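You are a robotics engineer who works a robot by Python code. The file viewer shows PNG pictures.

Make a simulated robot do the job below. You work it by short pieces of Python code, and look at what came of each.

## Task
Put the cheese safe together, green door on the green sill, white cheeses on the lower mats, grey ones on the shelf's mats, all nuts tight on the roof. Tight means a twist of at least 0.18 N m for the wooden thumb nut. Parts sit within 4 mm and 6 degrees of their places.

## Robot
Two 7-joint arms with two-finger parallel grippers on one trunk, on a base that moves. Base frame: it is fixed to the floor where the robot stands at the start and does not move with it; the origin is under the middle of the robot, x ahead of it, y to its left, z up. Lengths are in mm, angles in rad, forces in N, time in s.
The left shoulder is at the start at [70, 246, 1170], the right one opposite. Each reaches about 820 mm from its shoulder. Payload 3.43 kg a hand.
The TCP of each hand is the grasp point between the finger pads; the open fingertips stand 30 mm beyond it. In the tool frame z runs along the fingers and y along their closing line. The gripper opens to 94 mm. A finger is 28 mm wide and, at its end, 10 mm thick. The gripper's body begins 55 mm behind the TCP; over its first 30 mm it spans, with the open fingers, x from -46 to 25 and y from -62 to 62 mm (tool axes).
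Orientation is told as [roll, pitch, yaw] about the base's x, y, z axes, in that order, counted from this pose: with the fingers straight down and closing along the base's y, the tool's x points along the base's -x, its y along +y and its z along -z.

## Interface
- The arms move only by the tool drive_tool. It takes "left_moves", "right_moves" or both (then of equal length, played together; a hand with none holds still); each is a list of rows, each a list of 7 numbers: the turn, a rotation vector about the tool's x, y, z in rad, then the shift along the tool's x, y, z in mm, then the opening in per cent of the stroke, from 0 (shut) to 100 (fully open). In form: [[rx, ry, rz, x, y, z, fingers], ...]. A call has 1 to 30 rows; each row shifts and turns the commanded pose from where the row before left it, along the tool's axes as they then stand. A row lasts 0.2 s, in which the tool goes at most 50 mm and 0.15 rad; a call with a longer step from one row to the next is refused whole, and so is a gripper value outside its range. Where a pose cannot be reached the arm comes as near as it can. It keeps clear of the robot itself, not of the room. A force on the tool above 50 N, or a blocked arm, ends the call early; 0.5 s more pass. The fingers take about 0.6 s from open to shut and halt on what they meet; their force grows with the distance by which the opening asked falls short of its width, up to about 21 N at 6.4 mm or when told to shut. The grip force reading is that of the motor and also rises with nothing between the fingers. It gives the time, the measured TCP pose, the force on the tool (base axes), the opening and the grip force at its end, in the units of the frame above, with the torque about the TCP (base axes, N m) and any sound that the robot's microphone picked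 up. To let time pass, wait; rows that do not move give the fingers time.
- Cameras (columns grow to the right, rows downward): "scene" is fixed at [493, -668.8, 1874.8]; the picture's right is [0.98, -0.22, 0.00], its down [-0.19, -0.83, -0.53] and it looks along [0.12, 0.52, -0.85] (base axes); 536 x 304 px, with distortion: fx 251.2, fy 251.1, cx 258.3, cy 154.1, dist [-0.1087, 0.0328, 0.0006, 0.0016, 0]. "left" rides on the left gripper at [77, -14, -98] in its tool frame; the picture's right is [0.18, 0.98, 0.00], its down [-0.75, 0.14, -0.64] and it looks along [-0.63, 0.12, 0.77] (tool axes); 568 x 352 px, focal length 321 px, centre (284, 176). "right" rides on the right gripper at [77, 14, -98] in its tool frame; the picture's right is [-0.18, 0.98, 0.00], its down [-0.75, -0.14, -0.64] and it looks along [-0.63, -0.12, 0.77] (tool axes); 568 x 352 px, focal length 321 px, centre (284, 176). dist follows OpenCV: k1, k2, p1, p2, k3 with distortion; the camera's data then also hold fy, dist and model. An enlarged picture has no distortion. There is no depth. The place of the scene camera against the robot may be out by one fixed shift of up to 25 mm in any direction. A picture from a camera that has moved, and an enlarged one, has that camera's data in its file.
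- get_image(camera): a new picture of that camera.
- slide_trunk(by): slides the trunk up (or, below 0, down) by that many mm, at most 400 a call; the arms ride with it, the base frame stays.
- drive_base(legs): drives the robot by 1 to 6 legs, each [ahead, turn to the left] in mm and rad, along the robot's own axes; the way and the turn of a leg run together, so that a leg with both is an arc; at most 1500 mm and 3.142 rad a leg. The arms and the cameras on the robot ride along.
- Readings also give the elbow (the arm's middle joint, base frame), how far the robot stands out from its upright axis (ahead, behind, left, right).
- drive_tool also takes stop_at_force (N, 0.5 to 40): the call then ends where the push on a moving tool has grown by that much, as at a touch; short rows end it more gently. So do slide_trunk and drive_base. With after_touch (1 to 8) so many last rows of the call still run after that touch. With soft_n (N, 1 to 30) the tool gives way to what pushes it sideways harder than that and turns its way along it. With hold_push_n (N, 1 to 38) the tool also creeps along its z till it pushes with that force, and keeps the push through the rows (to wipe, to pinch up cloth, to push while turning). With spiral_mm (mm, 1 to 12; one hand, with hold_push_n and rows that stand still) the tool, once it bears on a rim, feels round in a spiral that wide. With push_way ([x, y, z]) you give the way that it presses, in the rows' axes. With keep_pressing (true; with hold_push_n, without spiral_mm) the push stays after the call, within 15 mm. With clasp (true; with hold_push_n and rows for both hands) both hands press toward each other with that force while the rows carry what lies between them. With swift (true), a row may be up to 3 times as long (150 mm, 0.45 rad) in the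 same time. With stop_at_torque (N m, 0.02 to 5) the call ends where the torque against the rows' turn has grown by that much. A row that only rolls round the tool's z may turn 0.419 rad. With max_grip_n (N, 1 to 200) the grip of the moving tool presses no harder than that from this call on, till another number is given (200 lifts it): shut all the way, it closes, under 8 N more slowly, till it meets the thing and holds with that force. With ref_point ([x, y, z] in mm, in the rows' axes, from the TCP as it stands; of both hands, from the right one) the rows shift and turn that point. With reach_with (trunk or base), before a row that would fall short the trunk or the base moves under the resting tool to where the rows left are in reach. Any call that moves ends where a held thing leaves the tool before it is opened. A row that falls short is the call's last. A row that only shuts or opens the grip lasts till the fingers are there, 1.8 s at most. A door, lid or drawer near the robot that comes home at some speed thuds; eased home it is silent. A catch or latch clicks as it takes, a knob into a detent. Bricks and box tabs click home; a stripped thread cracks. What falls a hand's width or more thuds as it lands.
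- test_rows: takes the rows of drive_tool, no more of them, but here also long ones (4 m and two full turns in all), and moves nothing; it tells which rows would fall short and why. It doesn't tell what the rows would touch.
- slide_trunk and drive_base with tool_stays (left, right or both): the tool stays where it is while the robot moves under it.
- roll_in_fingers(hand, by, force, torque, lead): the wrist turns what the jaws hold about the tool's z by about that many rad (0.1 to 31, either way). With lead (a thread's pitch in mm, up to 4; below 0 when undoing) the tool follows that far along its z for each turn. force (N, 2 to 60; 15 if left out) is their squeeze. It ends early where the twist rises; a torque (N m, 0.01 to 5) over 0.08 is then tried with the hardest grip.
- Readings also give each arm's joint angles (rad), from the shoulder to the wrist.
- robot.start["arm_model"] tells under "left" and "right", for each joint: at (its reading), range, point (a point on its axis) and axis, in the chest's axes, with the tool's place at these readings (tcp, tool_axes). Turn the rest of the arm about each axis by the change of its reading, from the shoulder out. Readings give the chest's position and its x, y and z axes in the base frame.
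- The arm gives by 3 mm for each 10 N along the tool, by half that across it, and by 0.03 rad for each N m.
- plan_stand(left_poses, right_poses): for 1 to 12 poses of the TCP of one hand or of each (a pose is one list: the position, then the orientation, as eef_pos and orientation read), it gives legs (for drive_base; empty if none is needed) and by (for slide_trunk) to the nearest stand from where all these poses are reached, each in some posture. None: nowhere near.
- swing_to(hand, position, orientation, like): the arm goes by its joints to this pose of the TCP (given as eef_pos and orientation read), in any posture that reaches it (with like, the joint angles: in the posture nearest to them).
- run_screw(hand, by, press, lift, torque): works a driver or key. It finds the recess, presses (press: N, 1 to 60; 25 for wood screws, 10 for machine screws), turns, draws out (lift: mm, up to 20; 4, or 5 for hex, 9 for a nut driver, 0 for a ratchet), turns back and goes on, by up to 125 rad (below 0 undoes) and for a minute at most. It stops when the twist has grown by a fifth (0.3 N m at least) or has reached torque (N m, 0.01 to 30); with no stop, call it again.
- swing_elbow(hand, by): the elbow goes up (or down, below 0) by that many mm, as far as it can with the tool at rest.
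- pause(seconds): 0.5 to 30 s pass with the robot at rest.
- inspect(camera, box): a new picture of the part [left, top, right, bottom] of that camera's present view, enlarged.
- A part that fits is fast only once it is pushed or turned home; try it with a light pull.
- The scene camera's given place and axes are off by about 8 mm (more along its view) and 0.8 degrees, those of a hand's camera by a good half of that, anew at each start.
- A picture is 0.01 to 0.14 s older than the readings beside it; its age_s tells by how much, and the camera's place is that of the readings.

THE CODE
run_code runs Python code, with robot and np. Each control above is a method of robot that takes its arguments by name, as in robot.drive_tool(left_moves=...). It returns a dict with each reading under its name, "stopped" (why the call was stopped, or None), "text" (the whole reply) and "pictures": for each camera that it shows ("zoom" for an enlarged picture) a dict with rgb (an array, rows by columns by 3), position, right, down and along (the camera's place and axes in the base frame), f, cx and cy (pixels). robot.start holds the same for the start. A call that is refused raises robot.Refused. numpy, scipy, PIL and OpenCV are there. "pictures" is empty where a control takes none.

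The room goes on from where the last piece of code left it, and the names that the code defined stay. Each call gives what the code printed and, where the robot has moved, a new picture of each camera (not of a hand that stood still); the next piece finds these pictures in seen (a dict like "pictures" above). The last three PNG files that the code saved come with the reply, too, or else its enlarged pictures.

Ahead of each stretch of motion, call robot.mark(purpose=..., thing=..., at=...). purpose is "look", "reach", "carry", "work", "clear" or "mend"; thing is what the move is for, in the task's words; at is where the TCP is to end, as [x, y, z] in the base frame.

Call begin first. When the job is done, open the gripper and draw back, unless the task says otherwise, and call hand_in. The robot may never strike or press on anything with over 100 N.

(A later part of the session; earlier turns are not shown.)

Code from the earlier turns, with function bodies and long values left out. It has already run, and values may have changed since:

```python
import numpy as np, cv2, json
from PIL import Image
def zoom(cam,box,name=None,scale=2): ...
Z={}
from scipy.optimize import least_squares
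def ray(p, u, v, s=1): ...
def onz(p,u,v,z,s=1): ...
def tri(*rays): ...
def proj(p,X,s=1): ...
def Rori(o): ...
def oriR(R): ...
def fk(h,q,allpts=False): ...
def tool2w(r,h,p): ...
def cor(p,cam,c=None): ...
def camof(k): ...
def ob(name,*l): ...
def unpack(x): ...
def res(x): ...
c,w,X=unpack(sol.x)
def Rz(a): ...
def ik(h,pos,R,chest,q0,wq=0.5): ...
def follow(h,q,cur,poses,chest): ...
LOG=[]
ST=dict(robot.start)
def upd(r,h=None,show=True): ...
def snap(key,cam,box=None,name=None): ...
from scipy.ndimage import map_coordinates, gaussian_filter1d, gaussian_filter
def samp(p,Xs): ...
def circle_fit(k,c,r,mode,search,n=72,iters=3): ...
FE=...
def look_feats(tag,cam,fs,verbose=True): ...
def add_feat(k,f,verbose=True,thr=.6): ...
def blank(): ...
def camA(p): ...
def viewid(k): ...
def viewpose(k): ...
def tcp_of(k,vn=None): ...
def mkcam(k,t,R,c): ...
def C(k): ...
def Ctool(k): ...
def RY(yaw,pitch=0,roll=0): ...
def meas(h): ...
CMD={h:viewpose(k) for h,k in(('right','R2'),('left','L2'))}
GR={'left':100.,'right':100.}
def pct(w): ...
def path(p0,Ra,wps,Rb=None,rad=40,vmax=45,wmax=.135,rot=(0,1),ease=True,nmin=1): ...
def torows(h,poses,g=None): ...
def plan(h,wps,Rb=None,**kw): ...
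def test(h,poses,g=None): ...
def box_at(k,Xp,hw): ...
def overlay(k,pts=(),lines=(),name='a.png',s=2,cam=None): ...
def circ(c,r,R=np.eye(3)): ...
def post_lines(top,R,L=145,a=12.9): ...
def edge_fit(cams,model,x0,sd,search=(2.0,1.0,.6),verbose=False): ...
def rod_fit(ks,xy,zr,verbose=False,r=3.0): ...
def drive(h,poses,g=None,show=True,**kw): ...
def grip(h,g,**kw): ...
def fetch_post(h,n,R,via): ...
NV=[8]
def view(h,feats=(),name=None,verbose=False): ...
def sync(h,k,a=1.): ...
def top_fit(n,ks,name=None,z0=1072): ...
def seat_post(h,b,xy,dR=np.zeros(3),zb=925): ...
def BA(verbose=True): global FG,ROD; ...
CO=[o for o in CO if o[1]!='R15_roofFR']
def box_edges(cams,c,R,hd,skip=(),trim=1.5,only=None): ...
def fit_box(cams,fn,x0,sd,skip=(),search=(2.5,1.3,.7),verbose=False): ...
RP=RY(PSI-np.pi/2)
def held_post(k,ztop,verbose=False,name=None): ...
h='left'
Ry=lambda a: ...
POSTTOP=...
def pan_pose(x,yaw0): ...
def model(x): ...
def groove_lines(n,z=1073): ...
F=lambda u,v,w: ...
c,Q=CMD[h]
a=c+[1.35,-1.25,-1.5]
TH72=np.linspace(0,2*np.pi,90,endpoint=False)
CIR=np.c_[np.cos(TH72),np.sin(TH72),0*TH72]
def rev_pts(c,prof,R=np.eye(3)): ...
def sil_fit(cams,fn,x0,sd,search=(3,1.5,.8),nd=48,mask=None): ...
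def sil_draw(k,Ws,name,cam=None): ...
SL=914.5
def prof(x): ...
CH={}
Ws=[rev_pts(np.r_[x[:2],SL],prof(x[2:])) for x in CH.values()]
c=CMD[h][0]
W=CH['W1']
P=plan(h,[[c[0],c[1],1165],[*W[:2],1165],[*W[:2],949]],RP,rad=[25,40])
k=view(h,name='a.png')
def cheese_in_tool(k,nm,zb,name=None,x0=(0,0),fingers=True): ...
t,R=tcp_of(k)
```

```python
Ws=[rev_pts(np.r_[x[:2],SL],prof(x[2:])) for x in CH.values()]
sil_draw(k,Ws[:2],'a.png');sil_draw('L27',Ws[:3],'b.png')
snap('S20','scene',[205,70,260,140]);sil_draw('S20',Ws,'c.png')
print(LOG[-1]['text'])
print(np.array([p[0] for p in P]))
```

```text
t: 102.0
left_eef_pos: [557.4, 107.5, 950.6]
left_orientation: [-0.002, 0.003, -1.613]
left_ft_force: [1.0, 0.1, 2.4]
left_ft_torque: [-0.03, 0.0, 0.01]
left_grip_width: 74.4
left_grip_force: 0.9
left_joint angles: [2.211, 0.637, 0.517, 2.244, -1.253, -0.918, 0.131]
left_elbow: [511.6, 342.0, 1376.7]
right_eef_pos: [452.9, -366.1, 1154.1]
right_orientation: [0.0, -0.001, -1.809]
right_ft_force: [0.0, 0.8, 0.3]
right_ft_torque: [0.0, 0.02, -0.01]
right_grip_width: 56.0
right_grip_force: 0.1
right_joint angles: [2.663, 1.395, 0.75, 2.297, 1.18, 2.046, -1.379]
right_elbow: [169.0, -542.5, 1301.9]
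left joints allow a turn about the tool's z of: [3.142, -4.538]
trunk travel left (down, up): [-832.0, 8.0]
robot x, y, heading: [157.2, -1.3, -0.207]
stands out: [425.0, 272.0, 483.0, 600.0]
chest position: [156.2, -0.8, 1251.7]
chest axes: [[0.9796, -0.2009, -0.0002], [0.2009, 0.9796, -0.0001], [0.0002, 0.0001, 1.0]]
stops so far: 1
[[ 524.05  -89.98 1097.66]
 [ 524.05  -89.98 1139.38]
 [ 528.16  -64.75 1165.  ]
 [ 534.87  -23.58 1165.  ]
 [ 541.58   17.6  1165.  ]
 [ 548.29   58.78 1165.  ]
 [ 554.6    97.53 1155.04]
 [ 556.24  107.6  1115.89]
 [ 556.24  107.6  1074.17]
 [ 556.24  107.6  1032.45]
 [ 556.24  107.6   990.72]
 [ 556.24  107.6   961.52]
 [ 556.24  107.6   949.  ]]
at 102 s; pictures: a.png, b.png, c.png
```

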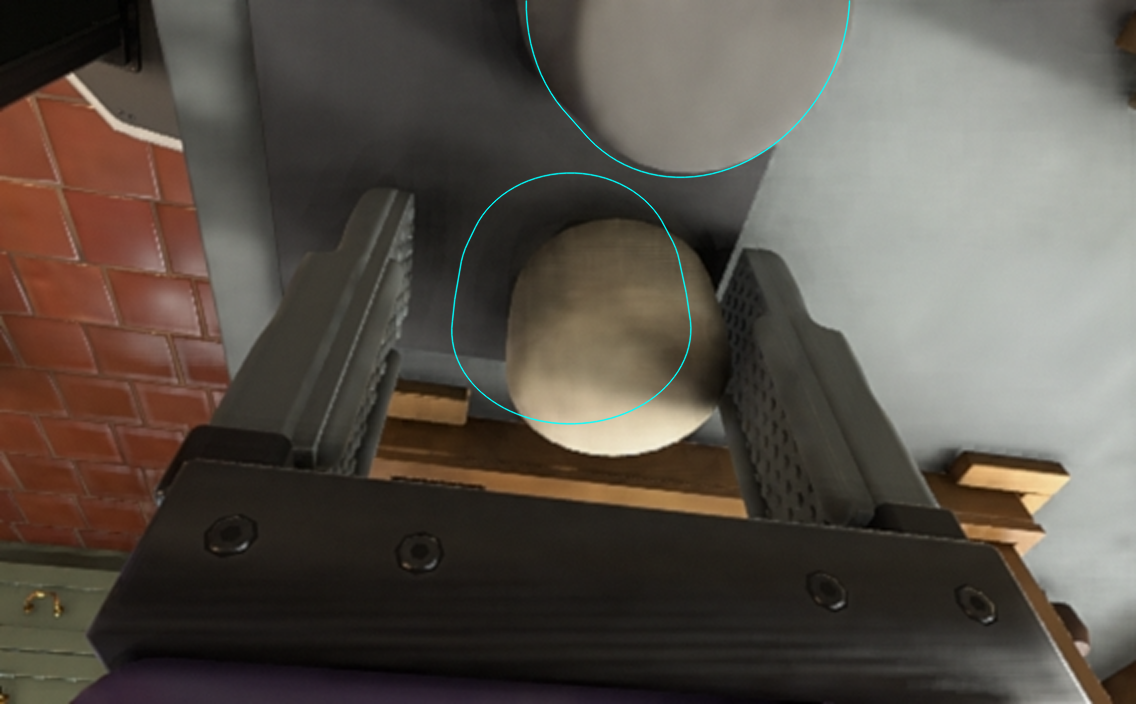

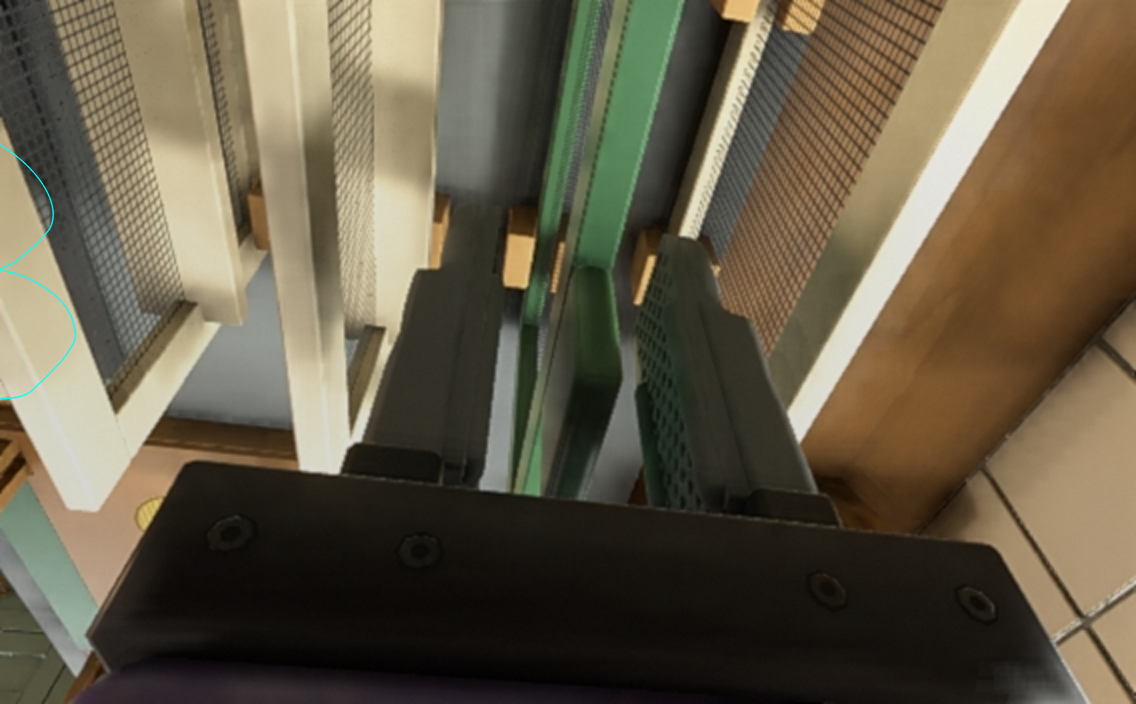

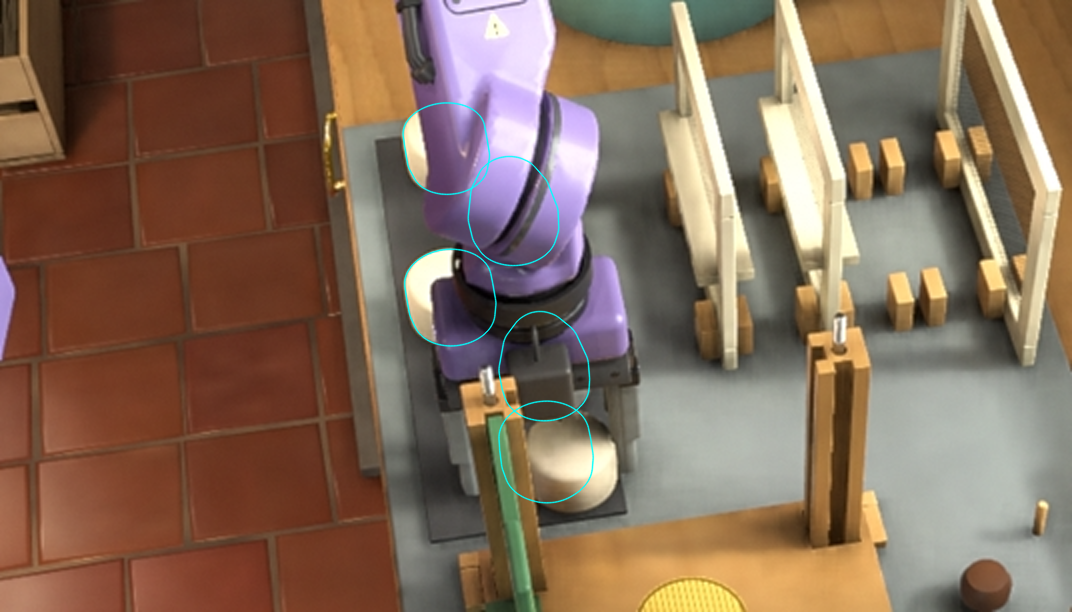

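```python
robot.mark(purpose='mend',thing='white cheese',at=[567,98,949])
c,Q=CMD[h];c=c+[7,-6,0]
r=drive(h,[(CMD[h][0]+[2,0,0],Q),(c,Q),(c,Q)],pct(86))
k=view(h);t,R=tcp_of(k);snap(k+'c',h,[200,70,400,250]);ct=cheese_in_tool(k+'c','W1',t[2]-SL,'a.png',x0=(-4,4),fingers=False);print(t+R@ct)
```

```text
t 102.9 stopped: None
  left eef_pos=[562.4, 100.9, 949.1] orientation=[-0.002, 0.003, -1.613] ft_force=[0.1, 0.6, -0.2] ft_torque=[0.0, 0.0, 0.01] grip_width=86.5 grip_force=0.1 joint angles=[2.196, 0.618, 0.534, 2.215, -1.232, -0.918, 0.12]
  >> left joints allow a turn about the tool's z of: [3.142, -4.538] | stops so far: 1
  rows 3 meas-target [-0.84 -0.7   0.1 ] [ 3.08  1.88 -3.8 ]
W1 in tool [-4.17  1.32 34.34 -0.33] [0.52 0.28] 16
[563.44  96.12 914.4 ]
at 103 s; pictures: scene, left, a.png
```

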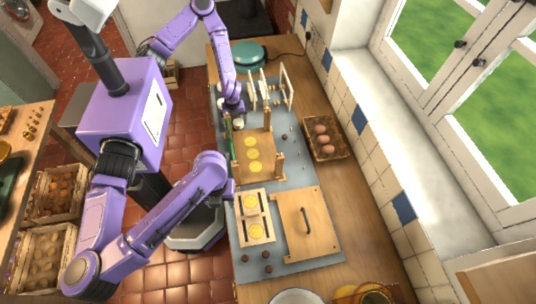

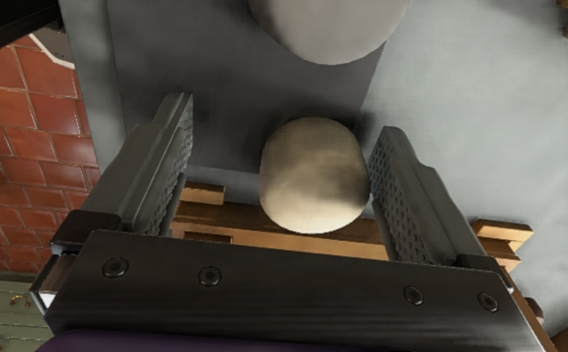

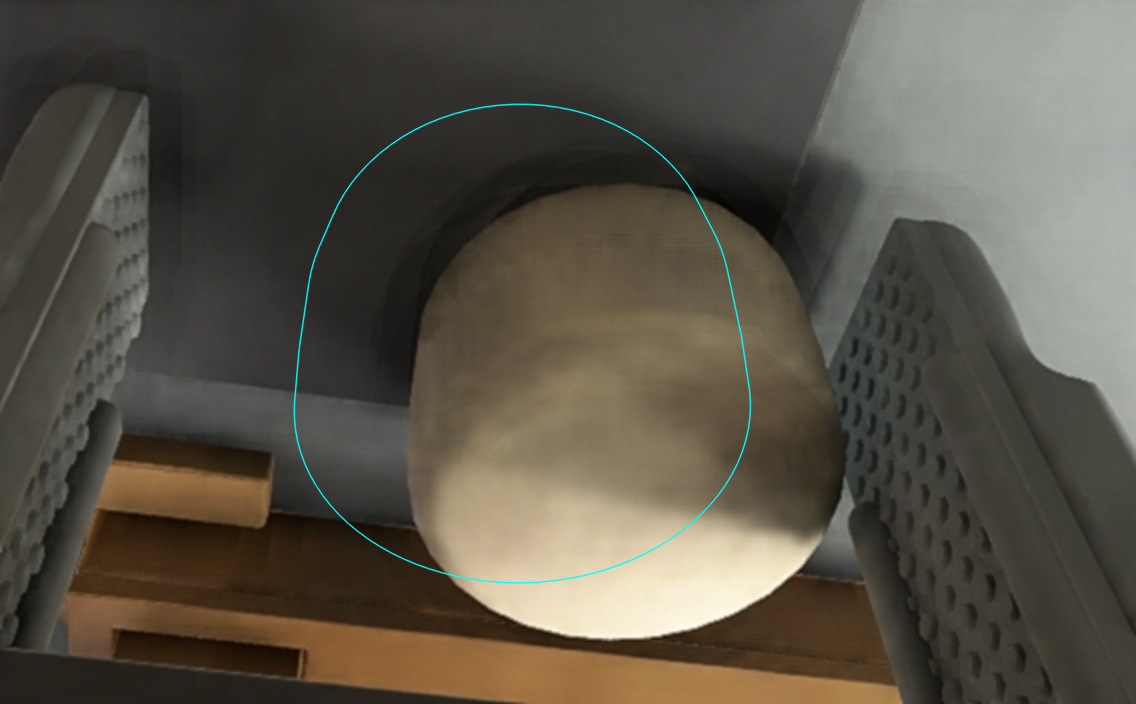

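```python
snap(k+'c',h,[200,70,400,250]);ct=cheese_in_tool(k+'c','W1',t[2]-SL,'a.png',x0=(-13,13),fingers=False);w=t+R@ct;print(w)
snap('S21','scene',box_at('S2',[570,90,935],14));sil_draw('S21',[rev_pts(np.r_[w[:2],SL],prof(CH['W1'][2:]))],'b.png')
```

```text
W1 in tool [-11.98  14.93  34.28  -0.32] [0.41 0.16] 71
[576.71  87.75 914.41]
at 103 s; pictures: a.png, b.png
```

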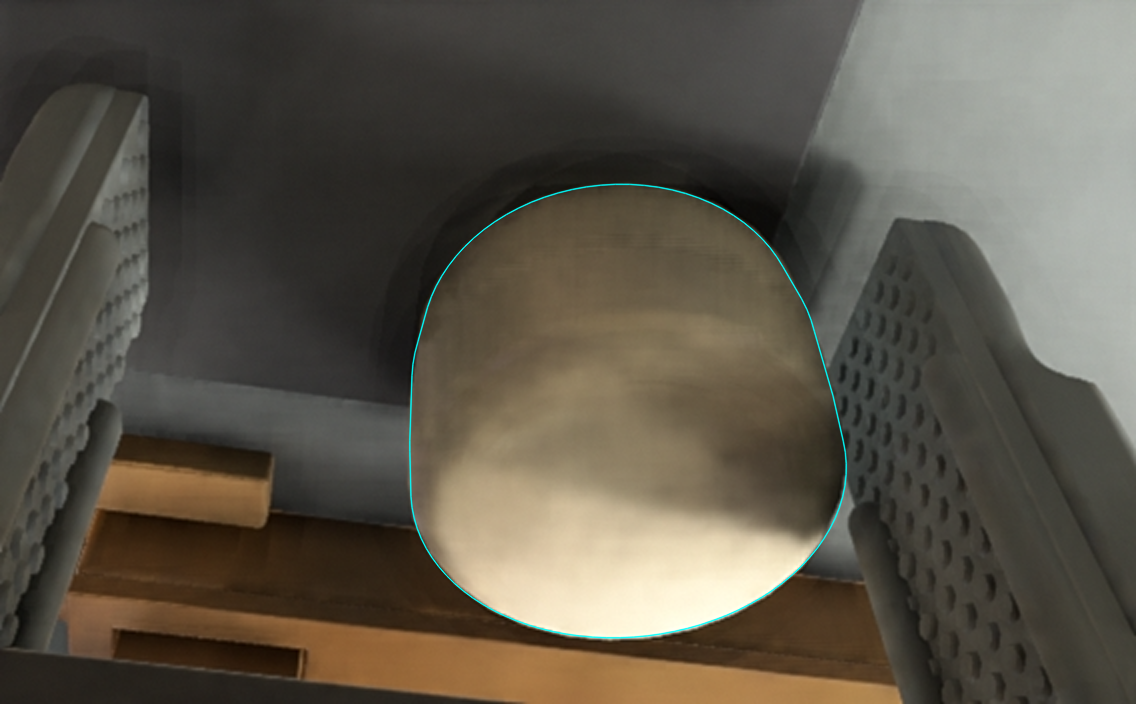

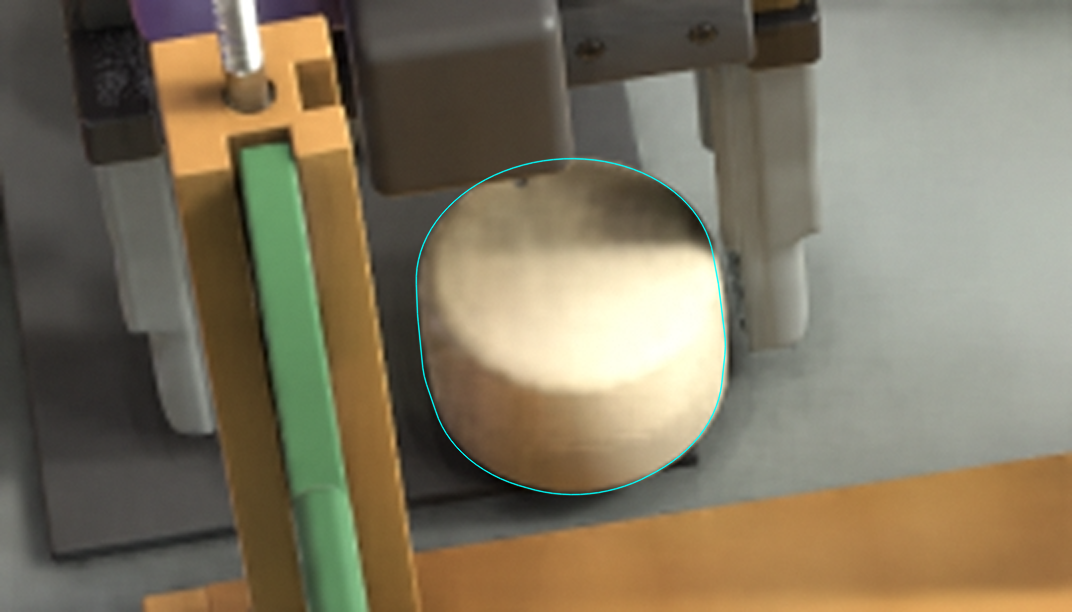

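```python
c,Q=CMD[h];d=np.r_[np.array([577.0,87.7])-t[:2],0]
r=drive(h,[(c+d*[.4,.2,0],Q),(c+d*[.8,.7,0],Q),(c+d,Q)],[pct(86),pct(80),pct(72)],show=False)
r=grip(h,0,max_grip_n=9)
k=view(h);t,R=tcp_of(k);snap(k+'c',h,[200,70,380,230]);ct=cheese_in_tool(k+'c','W1',t[2]-SL,'a.png');print(t+R@ct)
```

```text
t 105.5 stopped: None
  left eef_pos=[578.1, 88.5, 949.6] orientation=[-0.004, 0.001, -1.613] ft_force=[-0.3, 0.1, -0.1] ft_torque=[0.0, -0.01, -0.01] grip_width=50.0 grip_force=8.1 joint angles=[2.164, 0.576, 0.569, 2.143, -1.176, -0.923, 0.084]
  >> left joints allow a turn about the tool's z of: [3.142, -4.363] | stops so far: 1
  rows 1 meas-target [ 0.21 -0.54  0.6 ] [ 1.16  3.96 -3.8 ]
W1 in tool [-0.81  0.05 34.56 -0.05] [0.37 0.19] 34
[577.21  87.39 914.52]
at 106 s; pictures: scene, left, a.png
```

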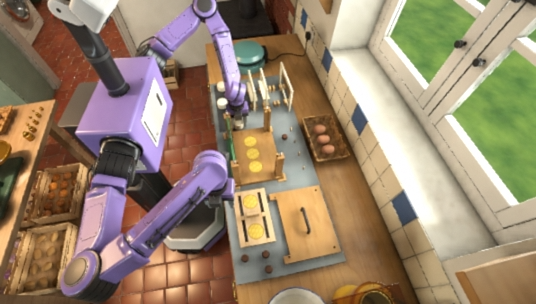

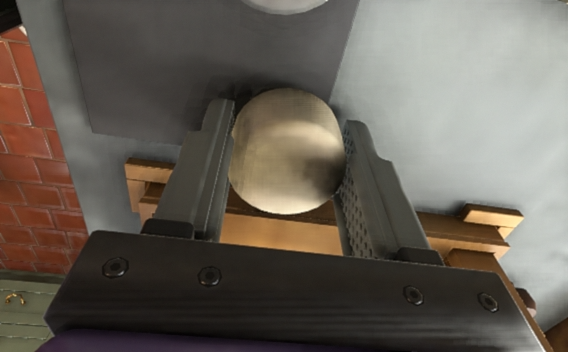

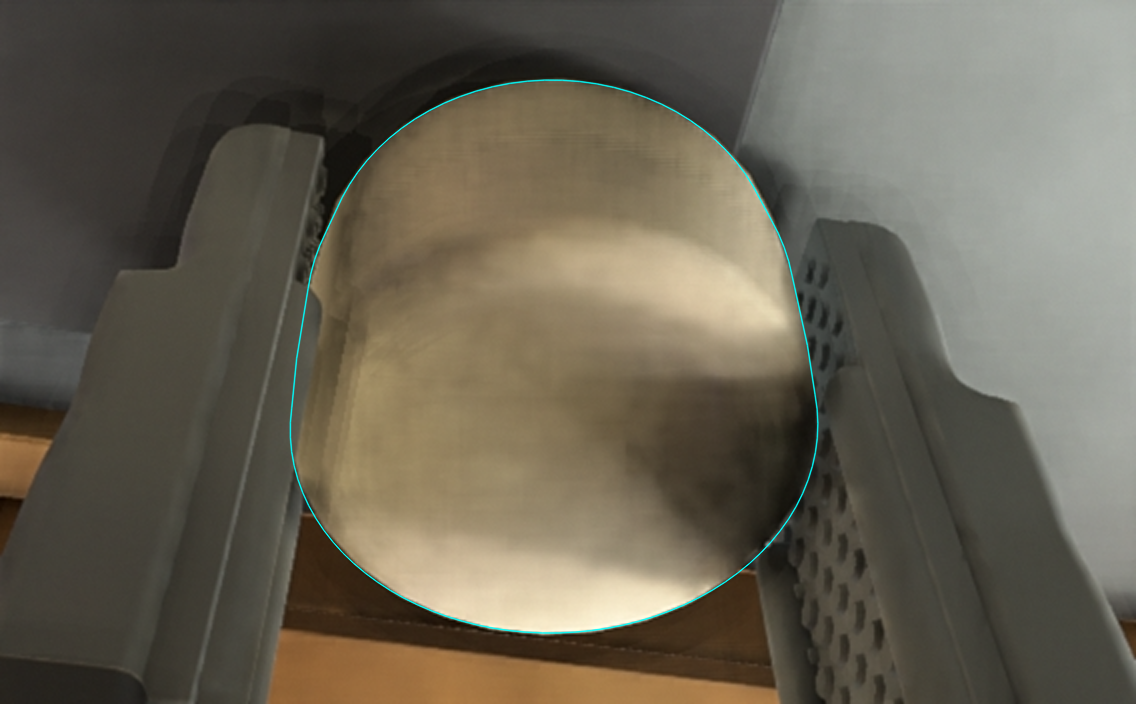

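```python
def slow_end(P,n=4,dist=60,step=14):
    """redo the last straight stretch with short rows"""
    e,Q=P[-1];i=len(P)-1
    while i>0 and np.linalg.norm(P[i-1][0]-e)<dist: i-=1
    i=max(i-1,0);a=P[i][0];L=np.linalg.norm(e-a);st=[];s=0;v=np.linalg.norm(a-P[i-1][0]) if i else step
    while s<L:
        v=max(min(v*.75,max(step,(L-s)*.3)),step*.6 if L-s<step*1.5 else step);s+=v;st.append(s)
    return P[:i+1]+[(a+(e-a)*u/st[-1],Q) for u in st]
def above(h,ct,mat,R,dz):
    return np.r_[mat[:2],mat[2]+dz]-R@ct
m=X['mat1'];e=above(h,ct,m,RP,14);c=CMD[h][0]
robot.mark(purpose='carry',thing='white cheese',at=[*m[:2].round(),968])
P=slow_end(plan(h,[[c[0]+8,c[1],1145],[*e[:2],1145],e],RP,rad=[35,45],vmax=34));test(h,P);print(len(P))
r=drive(h,P)
k=view(h,['mat1','mat2'],verbose=True);t,R=tcp_of(k);snap(k+'c',h,[200,40,380,230]);ct2=cheese_in_tool(k+'c','W1',ct[2],'a.png',x0=ct[:2]);print(t+R@ct2-m)
```

```text
every row is in reach
21
t 110.3 stopped: None
  left eef_pos=[605.5, -157.1, 982.1] orientation=[-0.002, 0.001, -1.613] ft_force=[-0.3, 0.6, -1.0] ft_torque=[-0.02, -0.02, -0.02] grip_width=50.0 grip_force=8.3 joint angles=[2.005, -0.14, 0.824, 1.417, -0.583, -1.107, 0.042]
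  >> left joints allow a turn about the tool's z of: [3.491, -1.396] | stops so far: 1
  rows 21 meas-target [-0.04 -0.82  0.01] [ 1.08  1.96 -3.81]
L34_mat1 mat1 [-0.42 -1.69  0.  ] r 29.38 q 0.75 True
W1 in tool [-0.72  0.07 34.59 -0.09] [0.37 0.22] 31
[-1.52 -0.6  13.5 ]
at 110 s; pictures: scene, left, a.png
```

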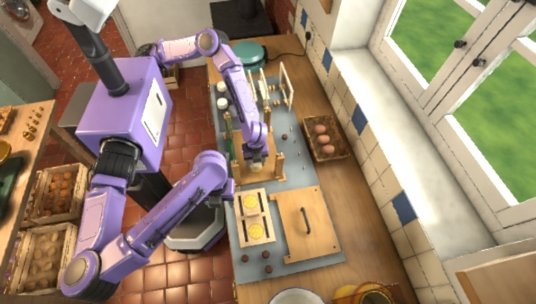

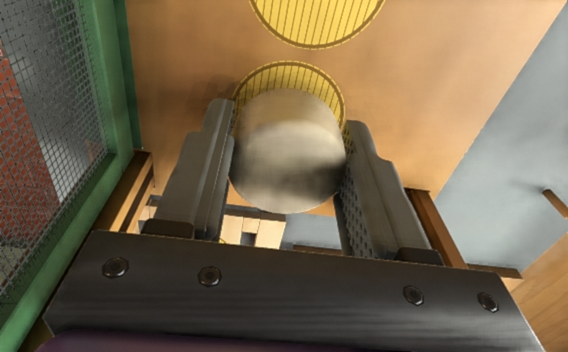

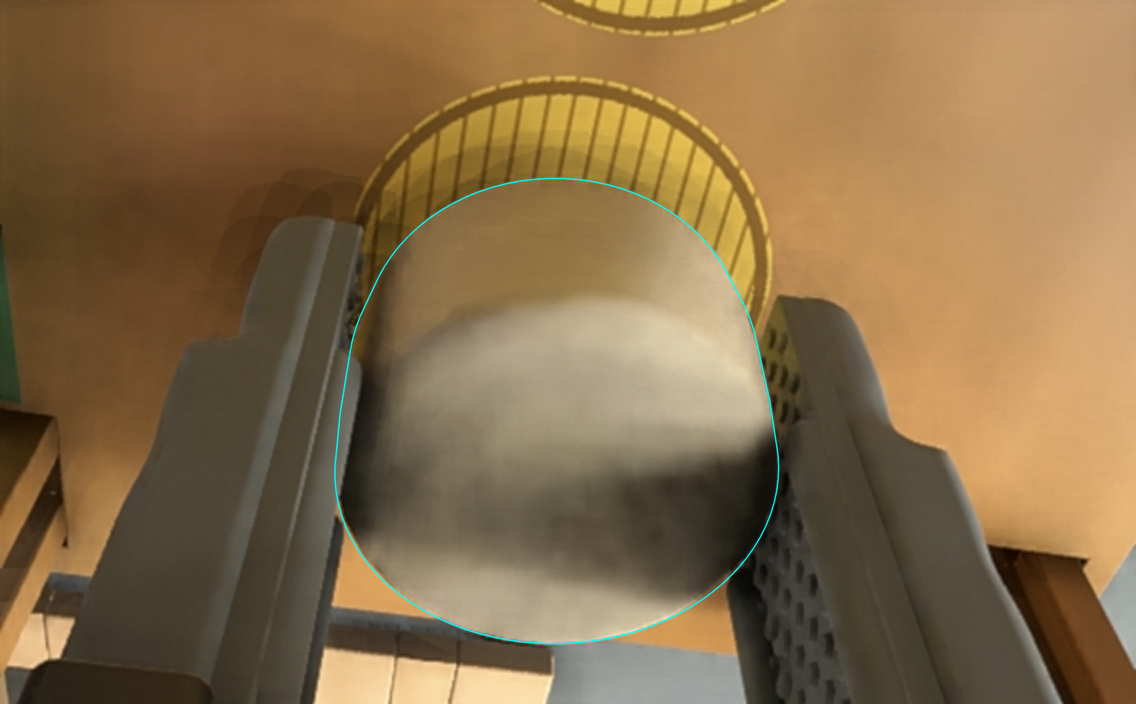

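```python
CO=[o for o in CO if o[1]!='L34_mat1']
def set_down(h,dxy,dz,f=3):
    c,Q=CMD[h];a=c+[dxy[0],dxy[1],-4]
    return drive(h,[(a,Q),(np.r_[a[:2],c[2]-dz+2],Q),(np.r_[a[:2],c[2]-dz-3],Q)],stop_at_force=f)
r=set_down(h,[1.0,0],13.5)
robot.mark(purpose='clear',thing='white cheese',at=[606,-157,1145])
grip(h,pct(70),show=False)
c=CMD[h][0];W=CH['W2']
robot.mark(purpose='reach',thing='white cheese',at=[*W[:2].round(),949])
P=slow_end(plan(h,[[c[0],c[1],1150],[600,60,1150],[*W[:2],1110],[*W[:2],1000]],RP,rad=[40,60,45],vmax=36),dist=40,step=18);test(h,P);print(len(P))
r=drive(h,P,np.interp(np.arange(len(P)),[6,10],[pct(70),pct(86)]))
k=view(h);t,R=tcp_of(k);snap(k+'c',h,[190,0,390,200]);ct=cheese_in_tool(k+'c','W2',t[2]-SL,'a.png',fingers=False);print(t+R@ct,W[:2])
def placed(nm,m,name=None,ks=None):
    kk='S%d'%(100+NV[0]);NV[0]+=1;snap(kk,'scene',box_at('S2',m+[0,0,15],14));sh=CH[nm][2:]
    fn=lambda x:rev_pts(np.r_[x[:2],m[2]],prof([sh[0],*(sh[1:]+x[2])]))
    x,e,n=sil_fit([C(kk)]+[C(q) for q in(ks or[])],fn,[*m[:2],0],[3,3,.4]);print(nm,'off its mat by',x[:2]-m[:2],e[:2],n)
    if name: sil_draw(kk,[fn(x),rev_pts(m,[(30,0)])],name)
    return x[:2]-m[:2]
placed('W1',X['mat1'],'b.png')
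```

```text
t 111.8 stopped: stopped in row 3 (left hand): the force on the tool changed by as much as was asked; the commanded pose now lies on the row's line, as far along as the tool got
  left eef_pos=[607.4, -156.5, 967.8] orientation=[-0.002, 0.001, -1.613] ft_force=[0.3, 0.7, 1.0] ft_torque=[-0.02, 0.03, -0.03] grip_width=50.0 grip_force=7.5 joint angles=[1.974, -0.154, 0.805, 1.396, -0.597, -1.082, 0.03]
  >> left joints allow a turn about the tool's z of: [3.491, -1.222] | stops so far: 1 | stopped in row 3 (left hand): the force on the tool changed by as much as was asked; the commanded pose now lies on the row's line, as far along as the tool got
  rows 3 meas-target [ 0.86 -0.22  2.21] [ 1.08  1.96 -3.81]
left hand would fall short: row 18 (row 18: joint 4 at its end (1 is at the shoulder); short by 23.0 mm and 0.0 rad; another posture of the arm reaches the last pose; with reach_with the robot looks for a place from which the rows are in reach)
22
t 116.7 stopped: None
  left eef_pos=[526.5, 227.1, 1090.7] orientation=[-0.002, 0.002, -1.612] ft_force=[-0.8, 0.8, -0.3] ft_torque=[0.0, 0.02, -0.02] grip_width=85.8 grip_force=0.1 joint angles=[2.697, 1.662, 0.574, 2.512, -0.785, -2.122, 0.22]
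  >> left hand out of reach, approached as far as the arm can: row 18 (row 18: joint 4 at its end (1 is at the shoulder); short by 23.0 mm and 0.0 rad) | left joints allow a turn about the tool's z of: [3.142, -2.793] | stops so far: 1
  rows 22 meas-target [ 4.28 -5.59 90.7 ] [ 2.08  1.92 -2.8 ]
W2 in tool [  1.85  -0.68 176.02   0.09] [0.28 0.17] 34
[524.49 228.43 914.5 ] [522.22 232.69]
W1 off its mat by [ 1.12 -1.01] [0.09 0.11] 46
at 117 s; pictures: scene, left, a.png, b.png
```

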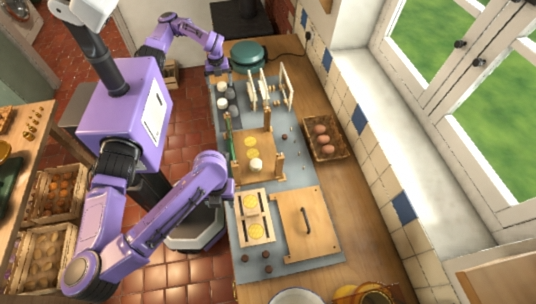

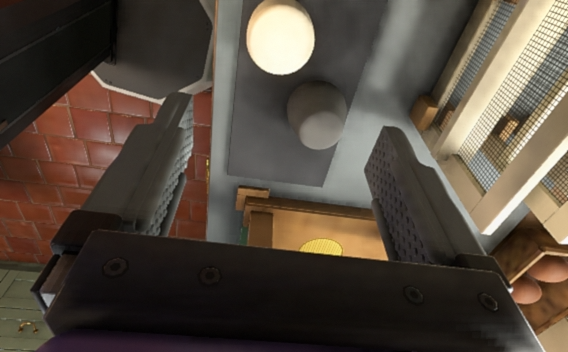

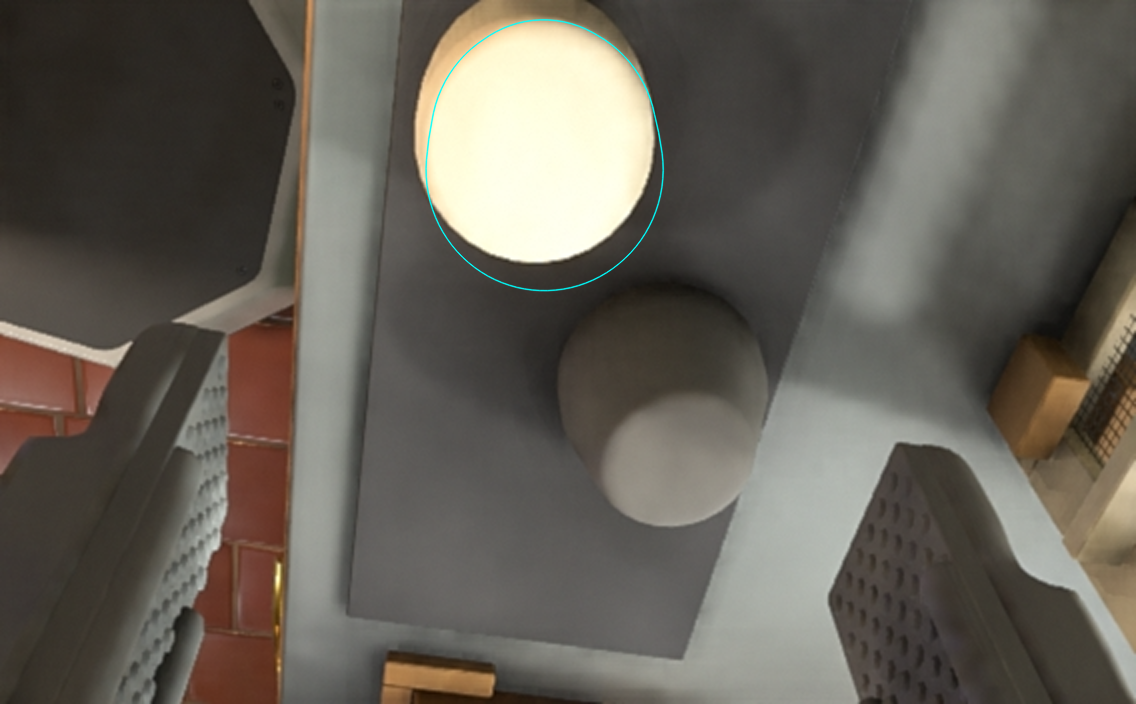

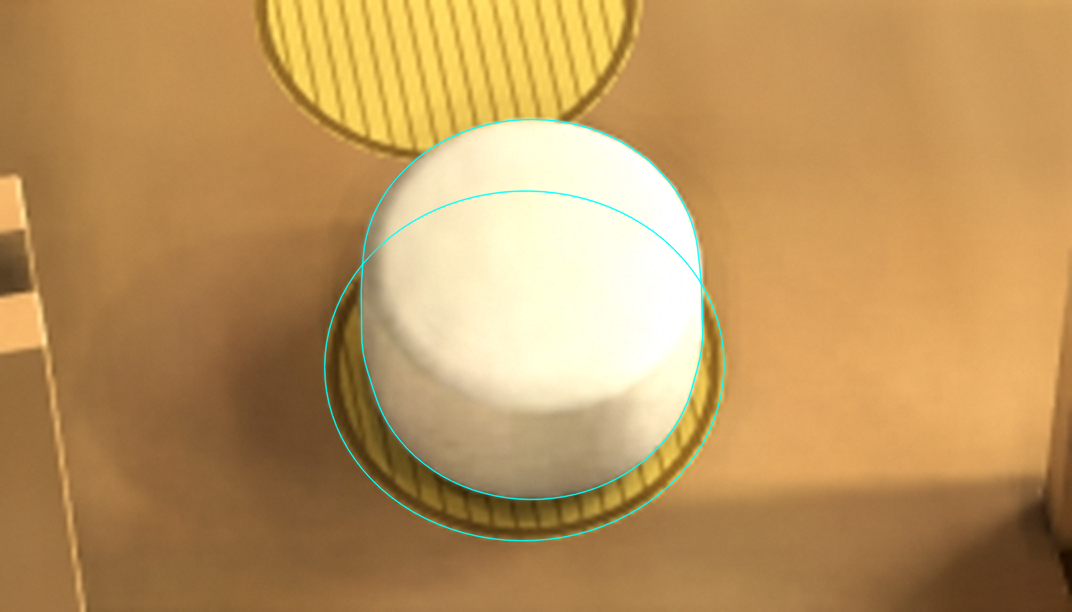

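```python
def test(h,poses,g=None):
    s=robot.test_rows(**{h+'_moves':torows(h,poses,g)})['text'].split('\n')[0]
    if 'every row is in reach' not in s: raise RuntimeError(s)
CMD[h]=tcp_of(k);GR[h]=pct(86)
ct=cheese_in_tool(k+'c','W2',t[2]-SL,None,x0=(7,-3),fingers=False);print(t+R@ct)
P=plan(h,[[537,231,1065],[534,232,1030],[*W[:2],992]],RP,rad=14,vmax=24);test(h,P)
r=drive(h,P)
k=view(h);t,R=tcp_of(k);snap(k+'c',h,[190,0,390,200]);ct=cheese_in_tool(k+'c','W2',t[2]-SL,'a.png',fingers=False);print(t+R@ct,W[:2])
```

```text
W2 in tool [  7.65  -3.92 176.04  -0.15] [0.18 0.08] 58
[521.5  234.36 914.49]
t 118.4 stopped: None
  left eef_pos=[523.3, 233.3, 992.3] orientation=[-0.002, 0.002, -1.612] ft_force=[-0.2, -0.6, -0.4] ft_torque=[0.01, 0.02, -0.01] grip_width=85.8 grip_force=0.0 joint angles=[2.512, 1.723, 0.375, 2.491, -1.274, -1.834, 0.023]
  >> left joints allow a turn about the tool's z of: [3.142, -2.967] | stops so far: 1
  rows 6 meas-target [1.08 0.61 0.3 ] [ 2.08  1.92 -2.8 ]
W2 in tool [ 1.65 -1.02 77.96 -0.28] [0.27 0.09] 72
[521.86 234.6  914.44] [522.22 232.69]
at 118 s; pictures: scene, left, a.png
```

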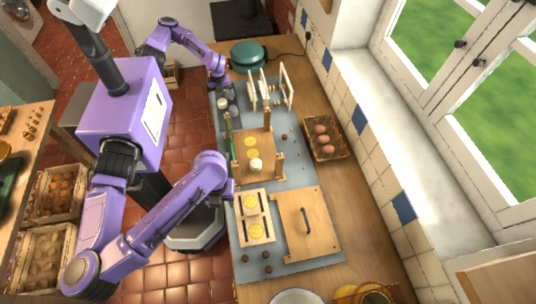

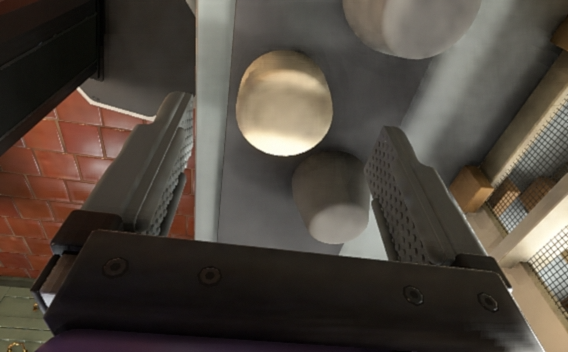

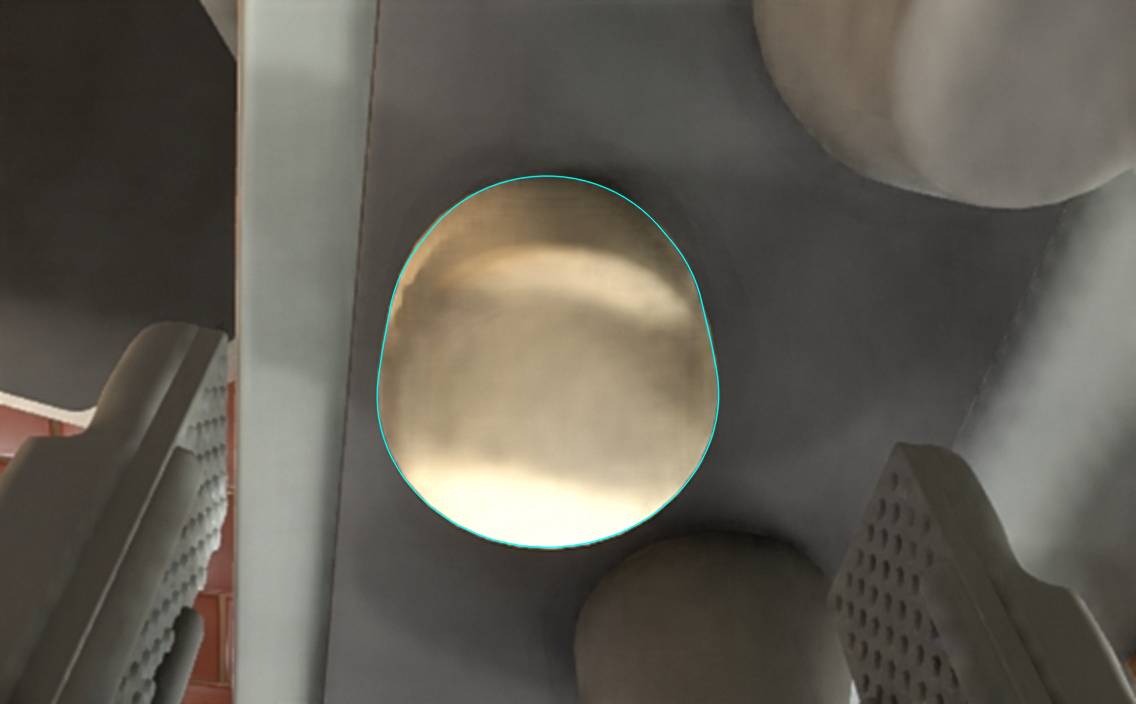

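```python
def pick_cheese(nm,w,t,zt=949,f=9):
    c,Q=CMD[h];a=np.r_[c[:2]+w[:2]-t[:2],c[2]+zt-t[2]]
    P=path(c,Q,[a+[0,0,25],a],rad=10,vmax=14);test(h,P)
    drive(h,P,np.interp(np.arange(len(P)),[len(P)-3,len(P)-1],[GR[h],pct(76)]),show=False);r=grip(h,0,max_grip_n=f)
    k=view(h);t,R=tcp_of(k);snap(k+'c',h,[200,70,380,250]);ct=cheese_in_tool(k+'c',nm,t[2]-SL,'a.png');print('at',t+R@ct)
    assert ST[h+'_grip_width']>35 and abs(ct[0])<4
    return ct
ct=pick_cheese('W2',t+R@ct,t)
m=X['mat2'];e=above(h,ct,m,RP,14);c=CMD[h][0]
robot.mark(purpose='carry',thing='white cheese',at=[*m[:2].round(),968])
P=slow_end(plan(h,[[c[0],c[1],985],[550,222,1060],[575,170,1150],[*e[:2],1150],e],RP,rad=[15,30,40,45],vmax=34));test(h,P);print(len(P))
r=drive(h,P)
def mat_rel(k,mname,ct):
    """where the mat's middle is against the cheese, from the hand camera"""
    p=snap(k+'m',h,[170,0,400,200]);c=FE[mname][0].copy();cam=C(k+'m');th=np.radians(np.linspace(15,165,60));D_=np.c_[np.cos(th),np.sin(th),0*th]
    s=np.arange(24.5,32.5,.1);g=samp(cam,c+D_[:,None]*s[None,:,None])[...,:2].mean(-1);ok=~np.isnan(g).any(1)
    P2=D_[ok,:2]*s[gaussian_filter1d(g[ok],6,axis=1,order=2,mode='nearest').argmax(1)][:,None]
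    so=least_squares(lambda a:np.linalg.norm(P2-a,axis=1)-28.4,[0,0],loss='cauchy',f_scale=.25)
    t,R=tcp_of(k);d=c[:2]+so.x-(t+R@ct)[:2];print('mat seen at',so.x,'inliers',np.mean(np.abs(so.fun)<.4).round(2),'shift needed',d,'height',(t+R@ct)[2]-c[2]);return d,(t+R@ct)[2]-c[2]
k=view(h);d,dz=mat_rel(k,'mat2',ct)
```

```text
t 121.6 stopped: None
  left eef_pos=[522.6, 234.4, 949.1] orientation=[-0.004, 0.005, -1.602] ft_force=[0.2, 0.1, -0.1] ft_torque=[-0.01, -0.01, 0.02] grip_width=50.3 grip_force=8.2 joint angles=[2.494, 1.62, 0.216, 2.44, -1.461, -1.59, -0.038]
  >> left joints allow a turn about the tool's z of: [2.967, -2.967] | stops so far: 1
  rows 1 meas-target [ 1.45 -0.17  0.5 ] [5.14 3.82 7.2 ]
W2 in tool [-0.14 -0.08 34.33 -0.14] [0.37 0.21] 33
at [521.84 234.   914.44]
23
t 126.6 stopped: None
  left eef_pos=[609.4, -90.4, 982.5] orientation=[0.003, 0.0, -1.604] ft_force=[0.3, 0.3, -0.4] ft_torque=[0.01, -0.01, 0.02] grip_width=50.3 grip_force=8.1 joint angles=[1.995, 0.119, 0.878, 1.648, -0.806, -1.122, 0.133]
  >> left joints allow a turn about the tool's z of: [3.491, -2.618] | stops so far: 1
  rows 23 meas-target [1.28 0.62 0.65] [-0.11 -3.    5.19]
mat seen at [-0.51 -0.03] inliers 1.0 shift needed [-1.51  0.08] height 13.947550137024109
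at 127 s; pictures: scene, left, a.png
```

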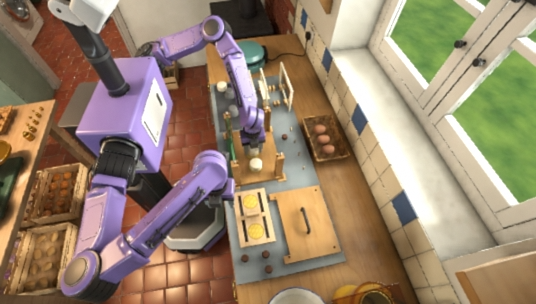

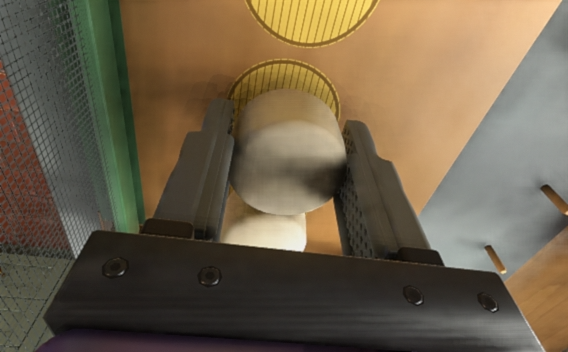

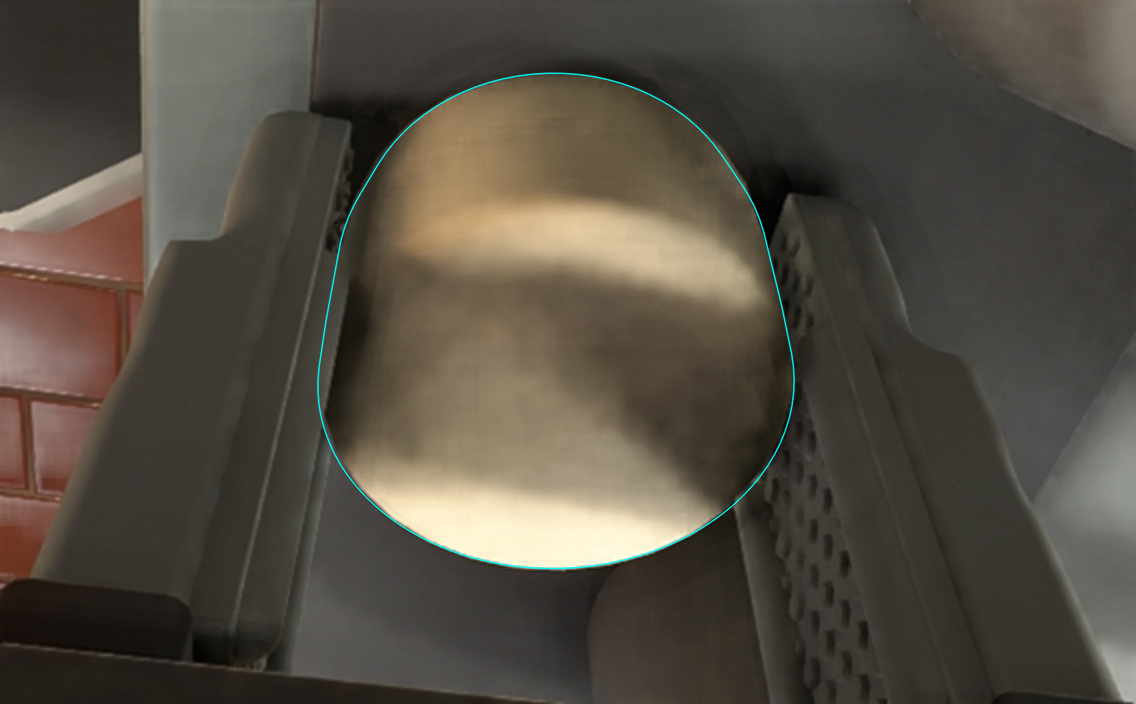

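```python
print('waffle',[onz(C('sfl'),u,v,z,2).round() for u,v,z in((800,368,908),(622,322,908),(996,250,930),(600,305,940),(598,240,985),(610,180,1000))])
r=set_down(h,d,dz)
robot.mark(purpose='clear',thing='white cheese',at=[608,-91,1145])
grip(h,pct(70),show=False);sync(h,k,0)
c=CMD[h][0];W=CH['W3']
robot.mark(purpose='reach',thing='white cheese',at=[*W[:2].round(),949])
P=slow_end(plan(h,[[c[0],c[1],1150],[605,120,1150],[W[0],W[1]+1.5,1120],[W[0],W[1]+1.5,1010]],RP,rad=[40,60,45],vmax=36),dist=40,step=18);test(h,P);print(len(P))
r=drive(h,P,np.interp(np.arange(len(P)),[6,10],[pct(70),pct(86)]))
k=view(h);t,R=tcp_of(k);snap(k+'c',h,[190,0,390,200]);ct=cheese_in_tool(k+'c','W3',t[2]-SL,'a.png',fingers=False);print(t+R@ct,W[:2])
placed('W2',X['mat2']);snap('S22','scene',box_at('S2',[560,420,1020],35),'b.png');
```

```text
waffle [array([697., 445., 908.]), array([619., 497., 908.]), array([802., 480., 930.]), array([607., 472., 940.]), array([609., 460., 985.]), array([ 619.,  481., 1000.])]
t 128.2 stopped: stopped in row 3 (left hand): the force on the tool changed by as much as was asked; the commanded pose now lies on the row's line, as far along as the tool got
  left eef_pos=[607.2, -90.8, 966.8] orientation=[0.001, 0.0, -1.604] ft_force=[0.1, 0.0, 1.1] ft_torque=[0.01, 0.04, -0.06] grip_width=50.3 grip_force=7.8 joint angles=[1.969, 0.103, 0.857, 1.639, -0.833, -1.087, 0.131]
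  >> left joints allow a turn about the tool's z of: [3.491, -2.618] | stops so far: 1 | stopped in row 3 (left hand): the force on the tool changed by as much as was asked; the commanded pose now lies on the row's line, as far along as the tool got
  rows 3 meas-target [0.59 0.14 1.9 ] [-0.04 -1.    5.19]
23
t 133.6 stopped: None
  left eef_pos=[539.0, 356.0, 1008.7] orientation=[-0.004, 0.0, -1.604] ft_force=[0.1, -0.1, -0.3] ft_torque=[0.0, 0.01, -0.01] grip_width=85.7 grip_force=0.0 joint angles=[2.436, 2.213, 0.745, 2.346, -1.091, -2.349, -0.244]
  >> left joints allow a turn about the tool's z of: [2.967, -3.316] | stops so far: 1
  rows 23 meas-target [ 0.61  0.11 -1.3 ] [0.14 4.   5.19]
W3 in tool [ 2.73 -0.26 93.13 -0.22] [0.25 0.09] 72
[538.3  357.88 914.54] [538.39 354.39]
W2 off its mat by [-0.16 -1.73] [0.1  0.12] 43
at 134 s; pictures: scene, left, a.png, b.png
```

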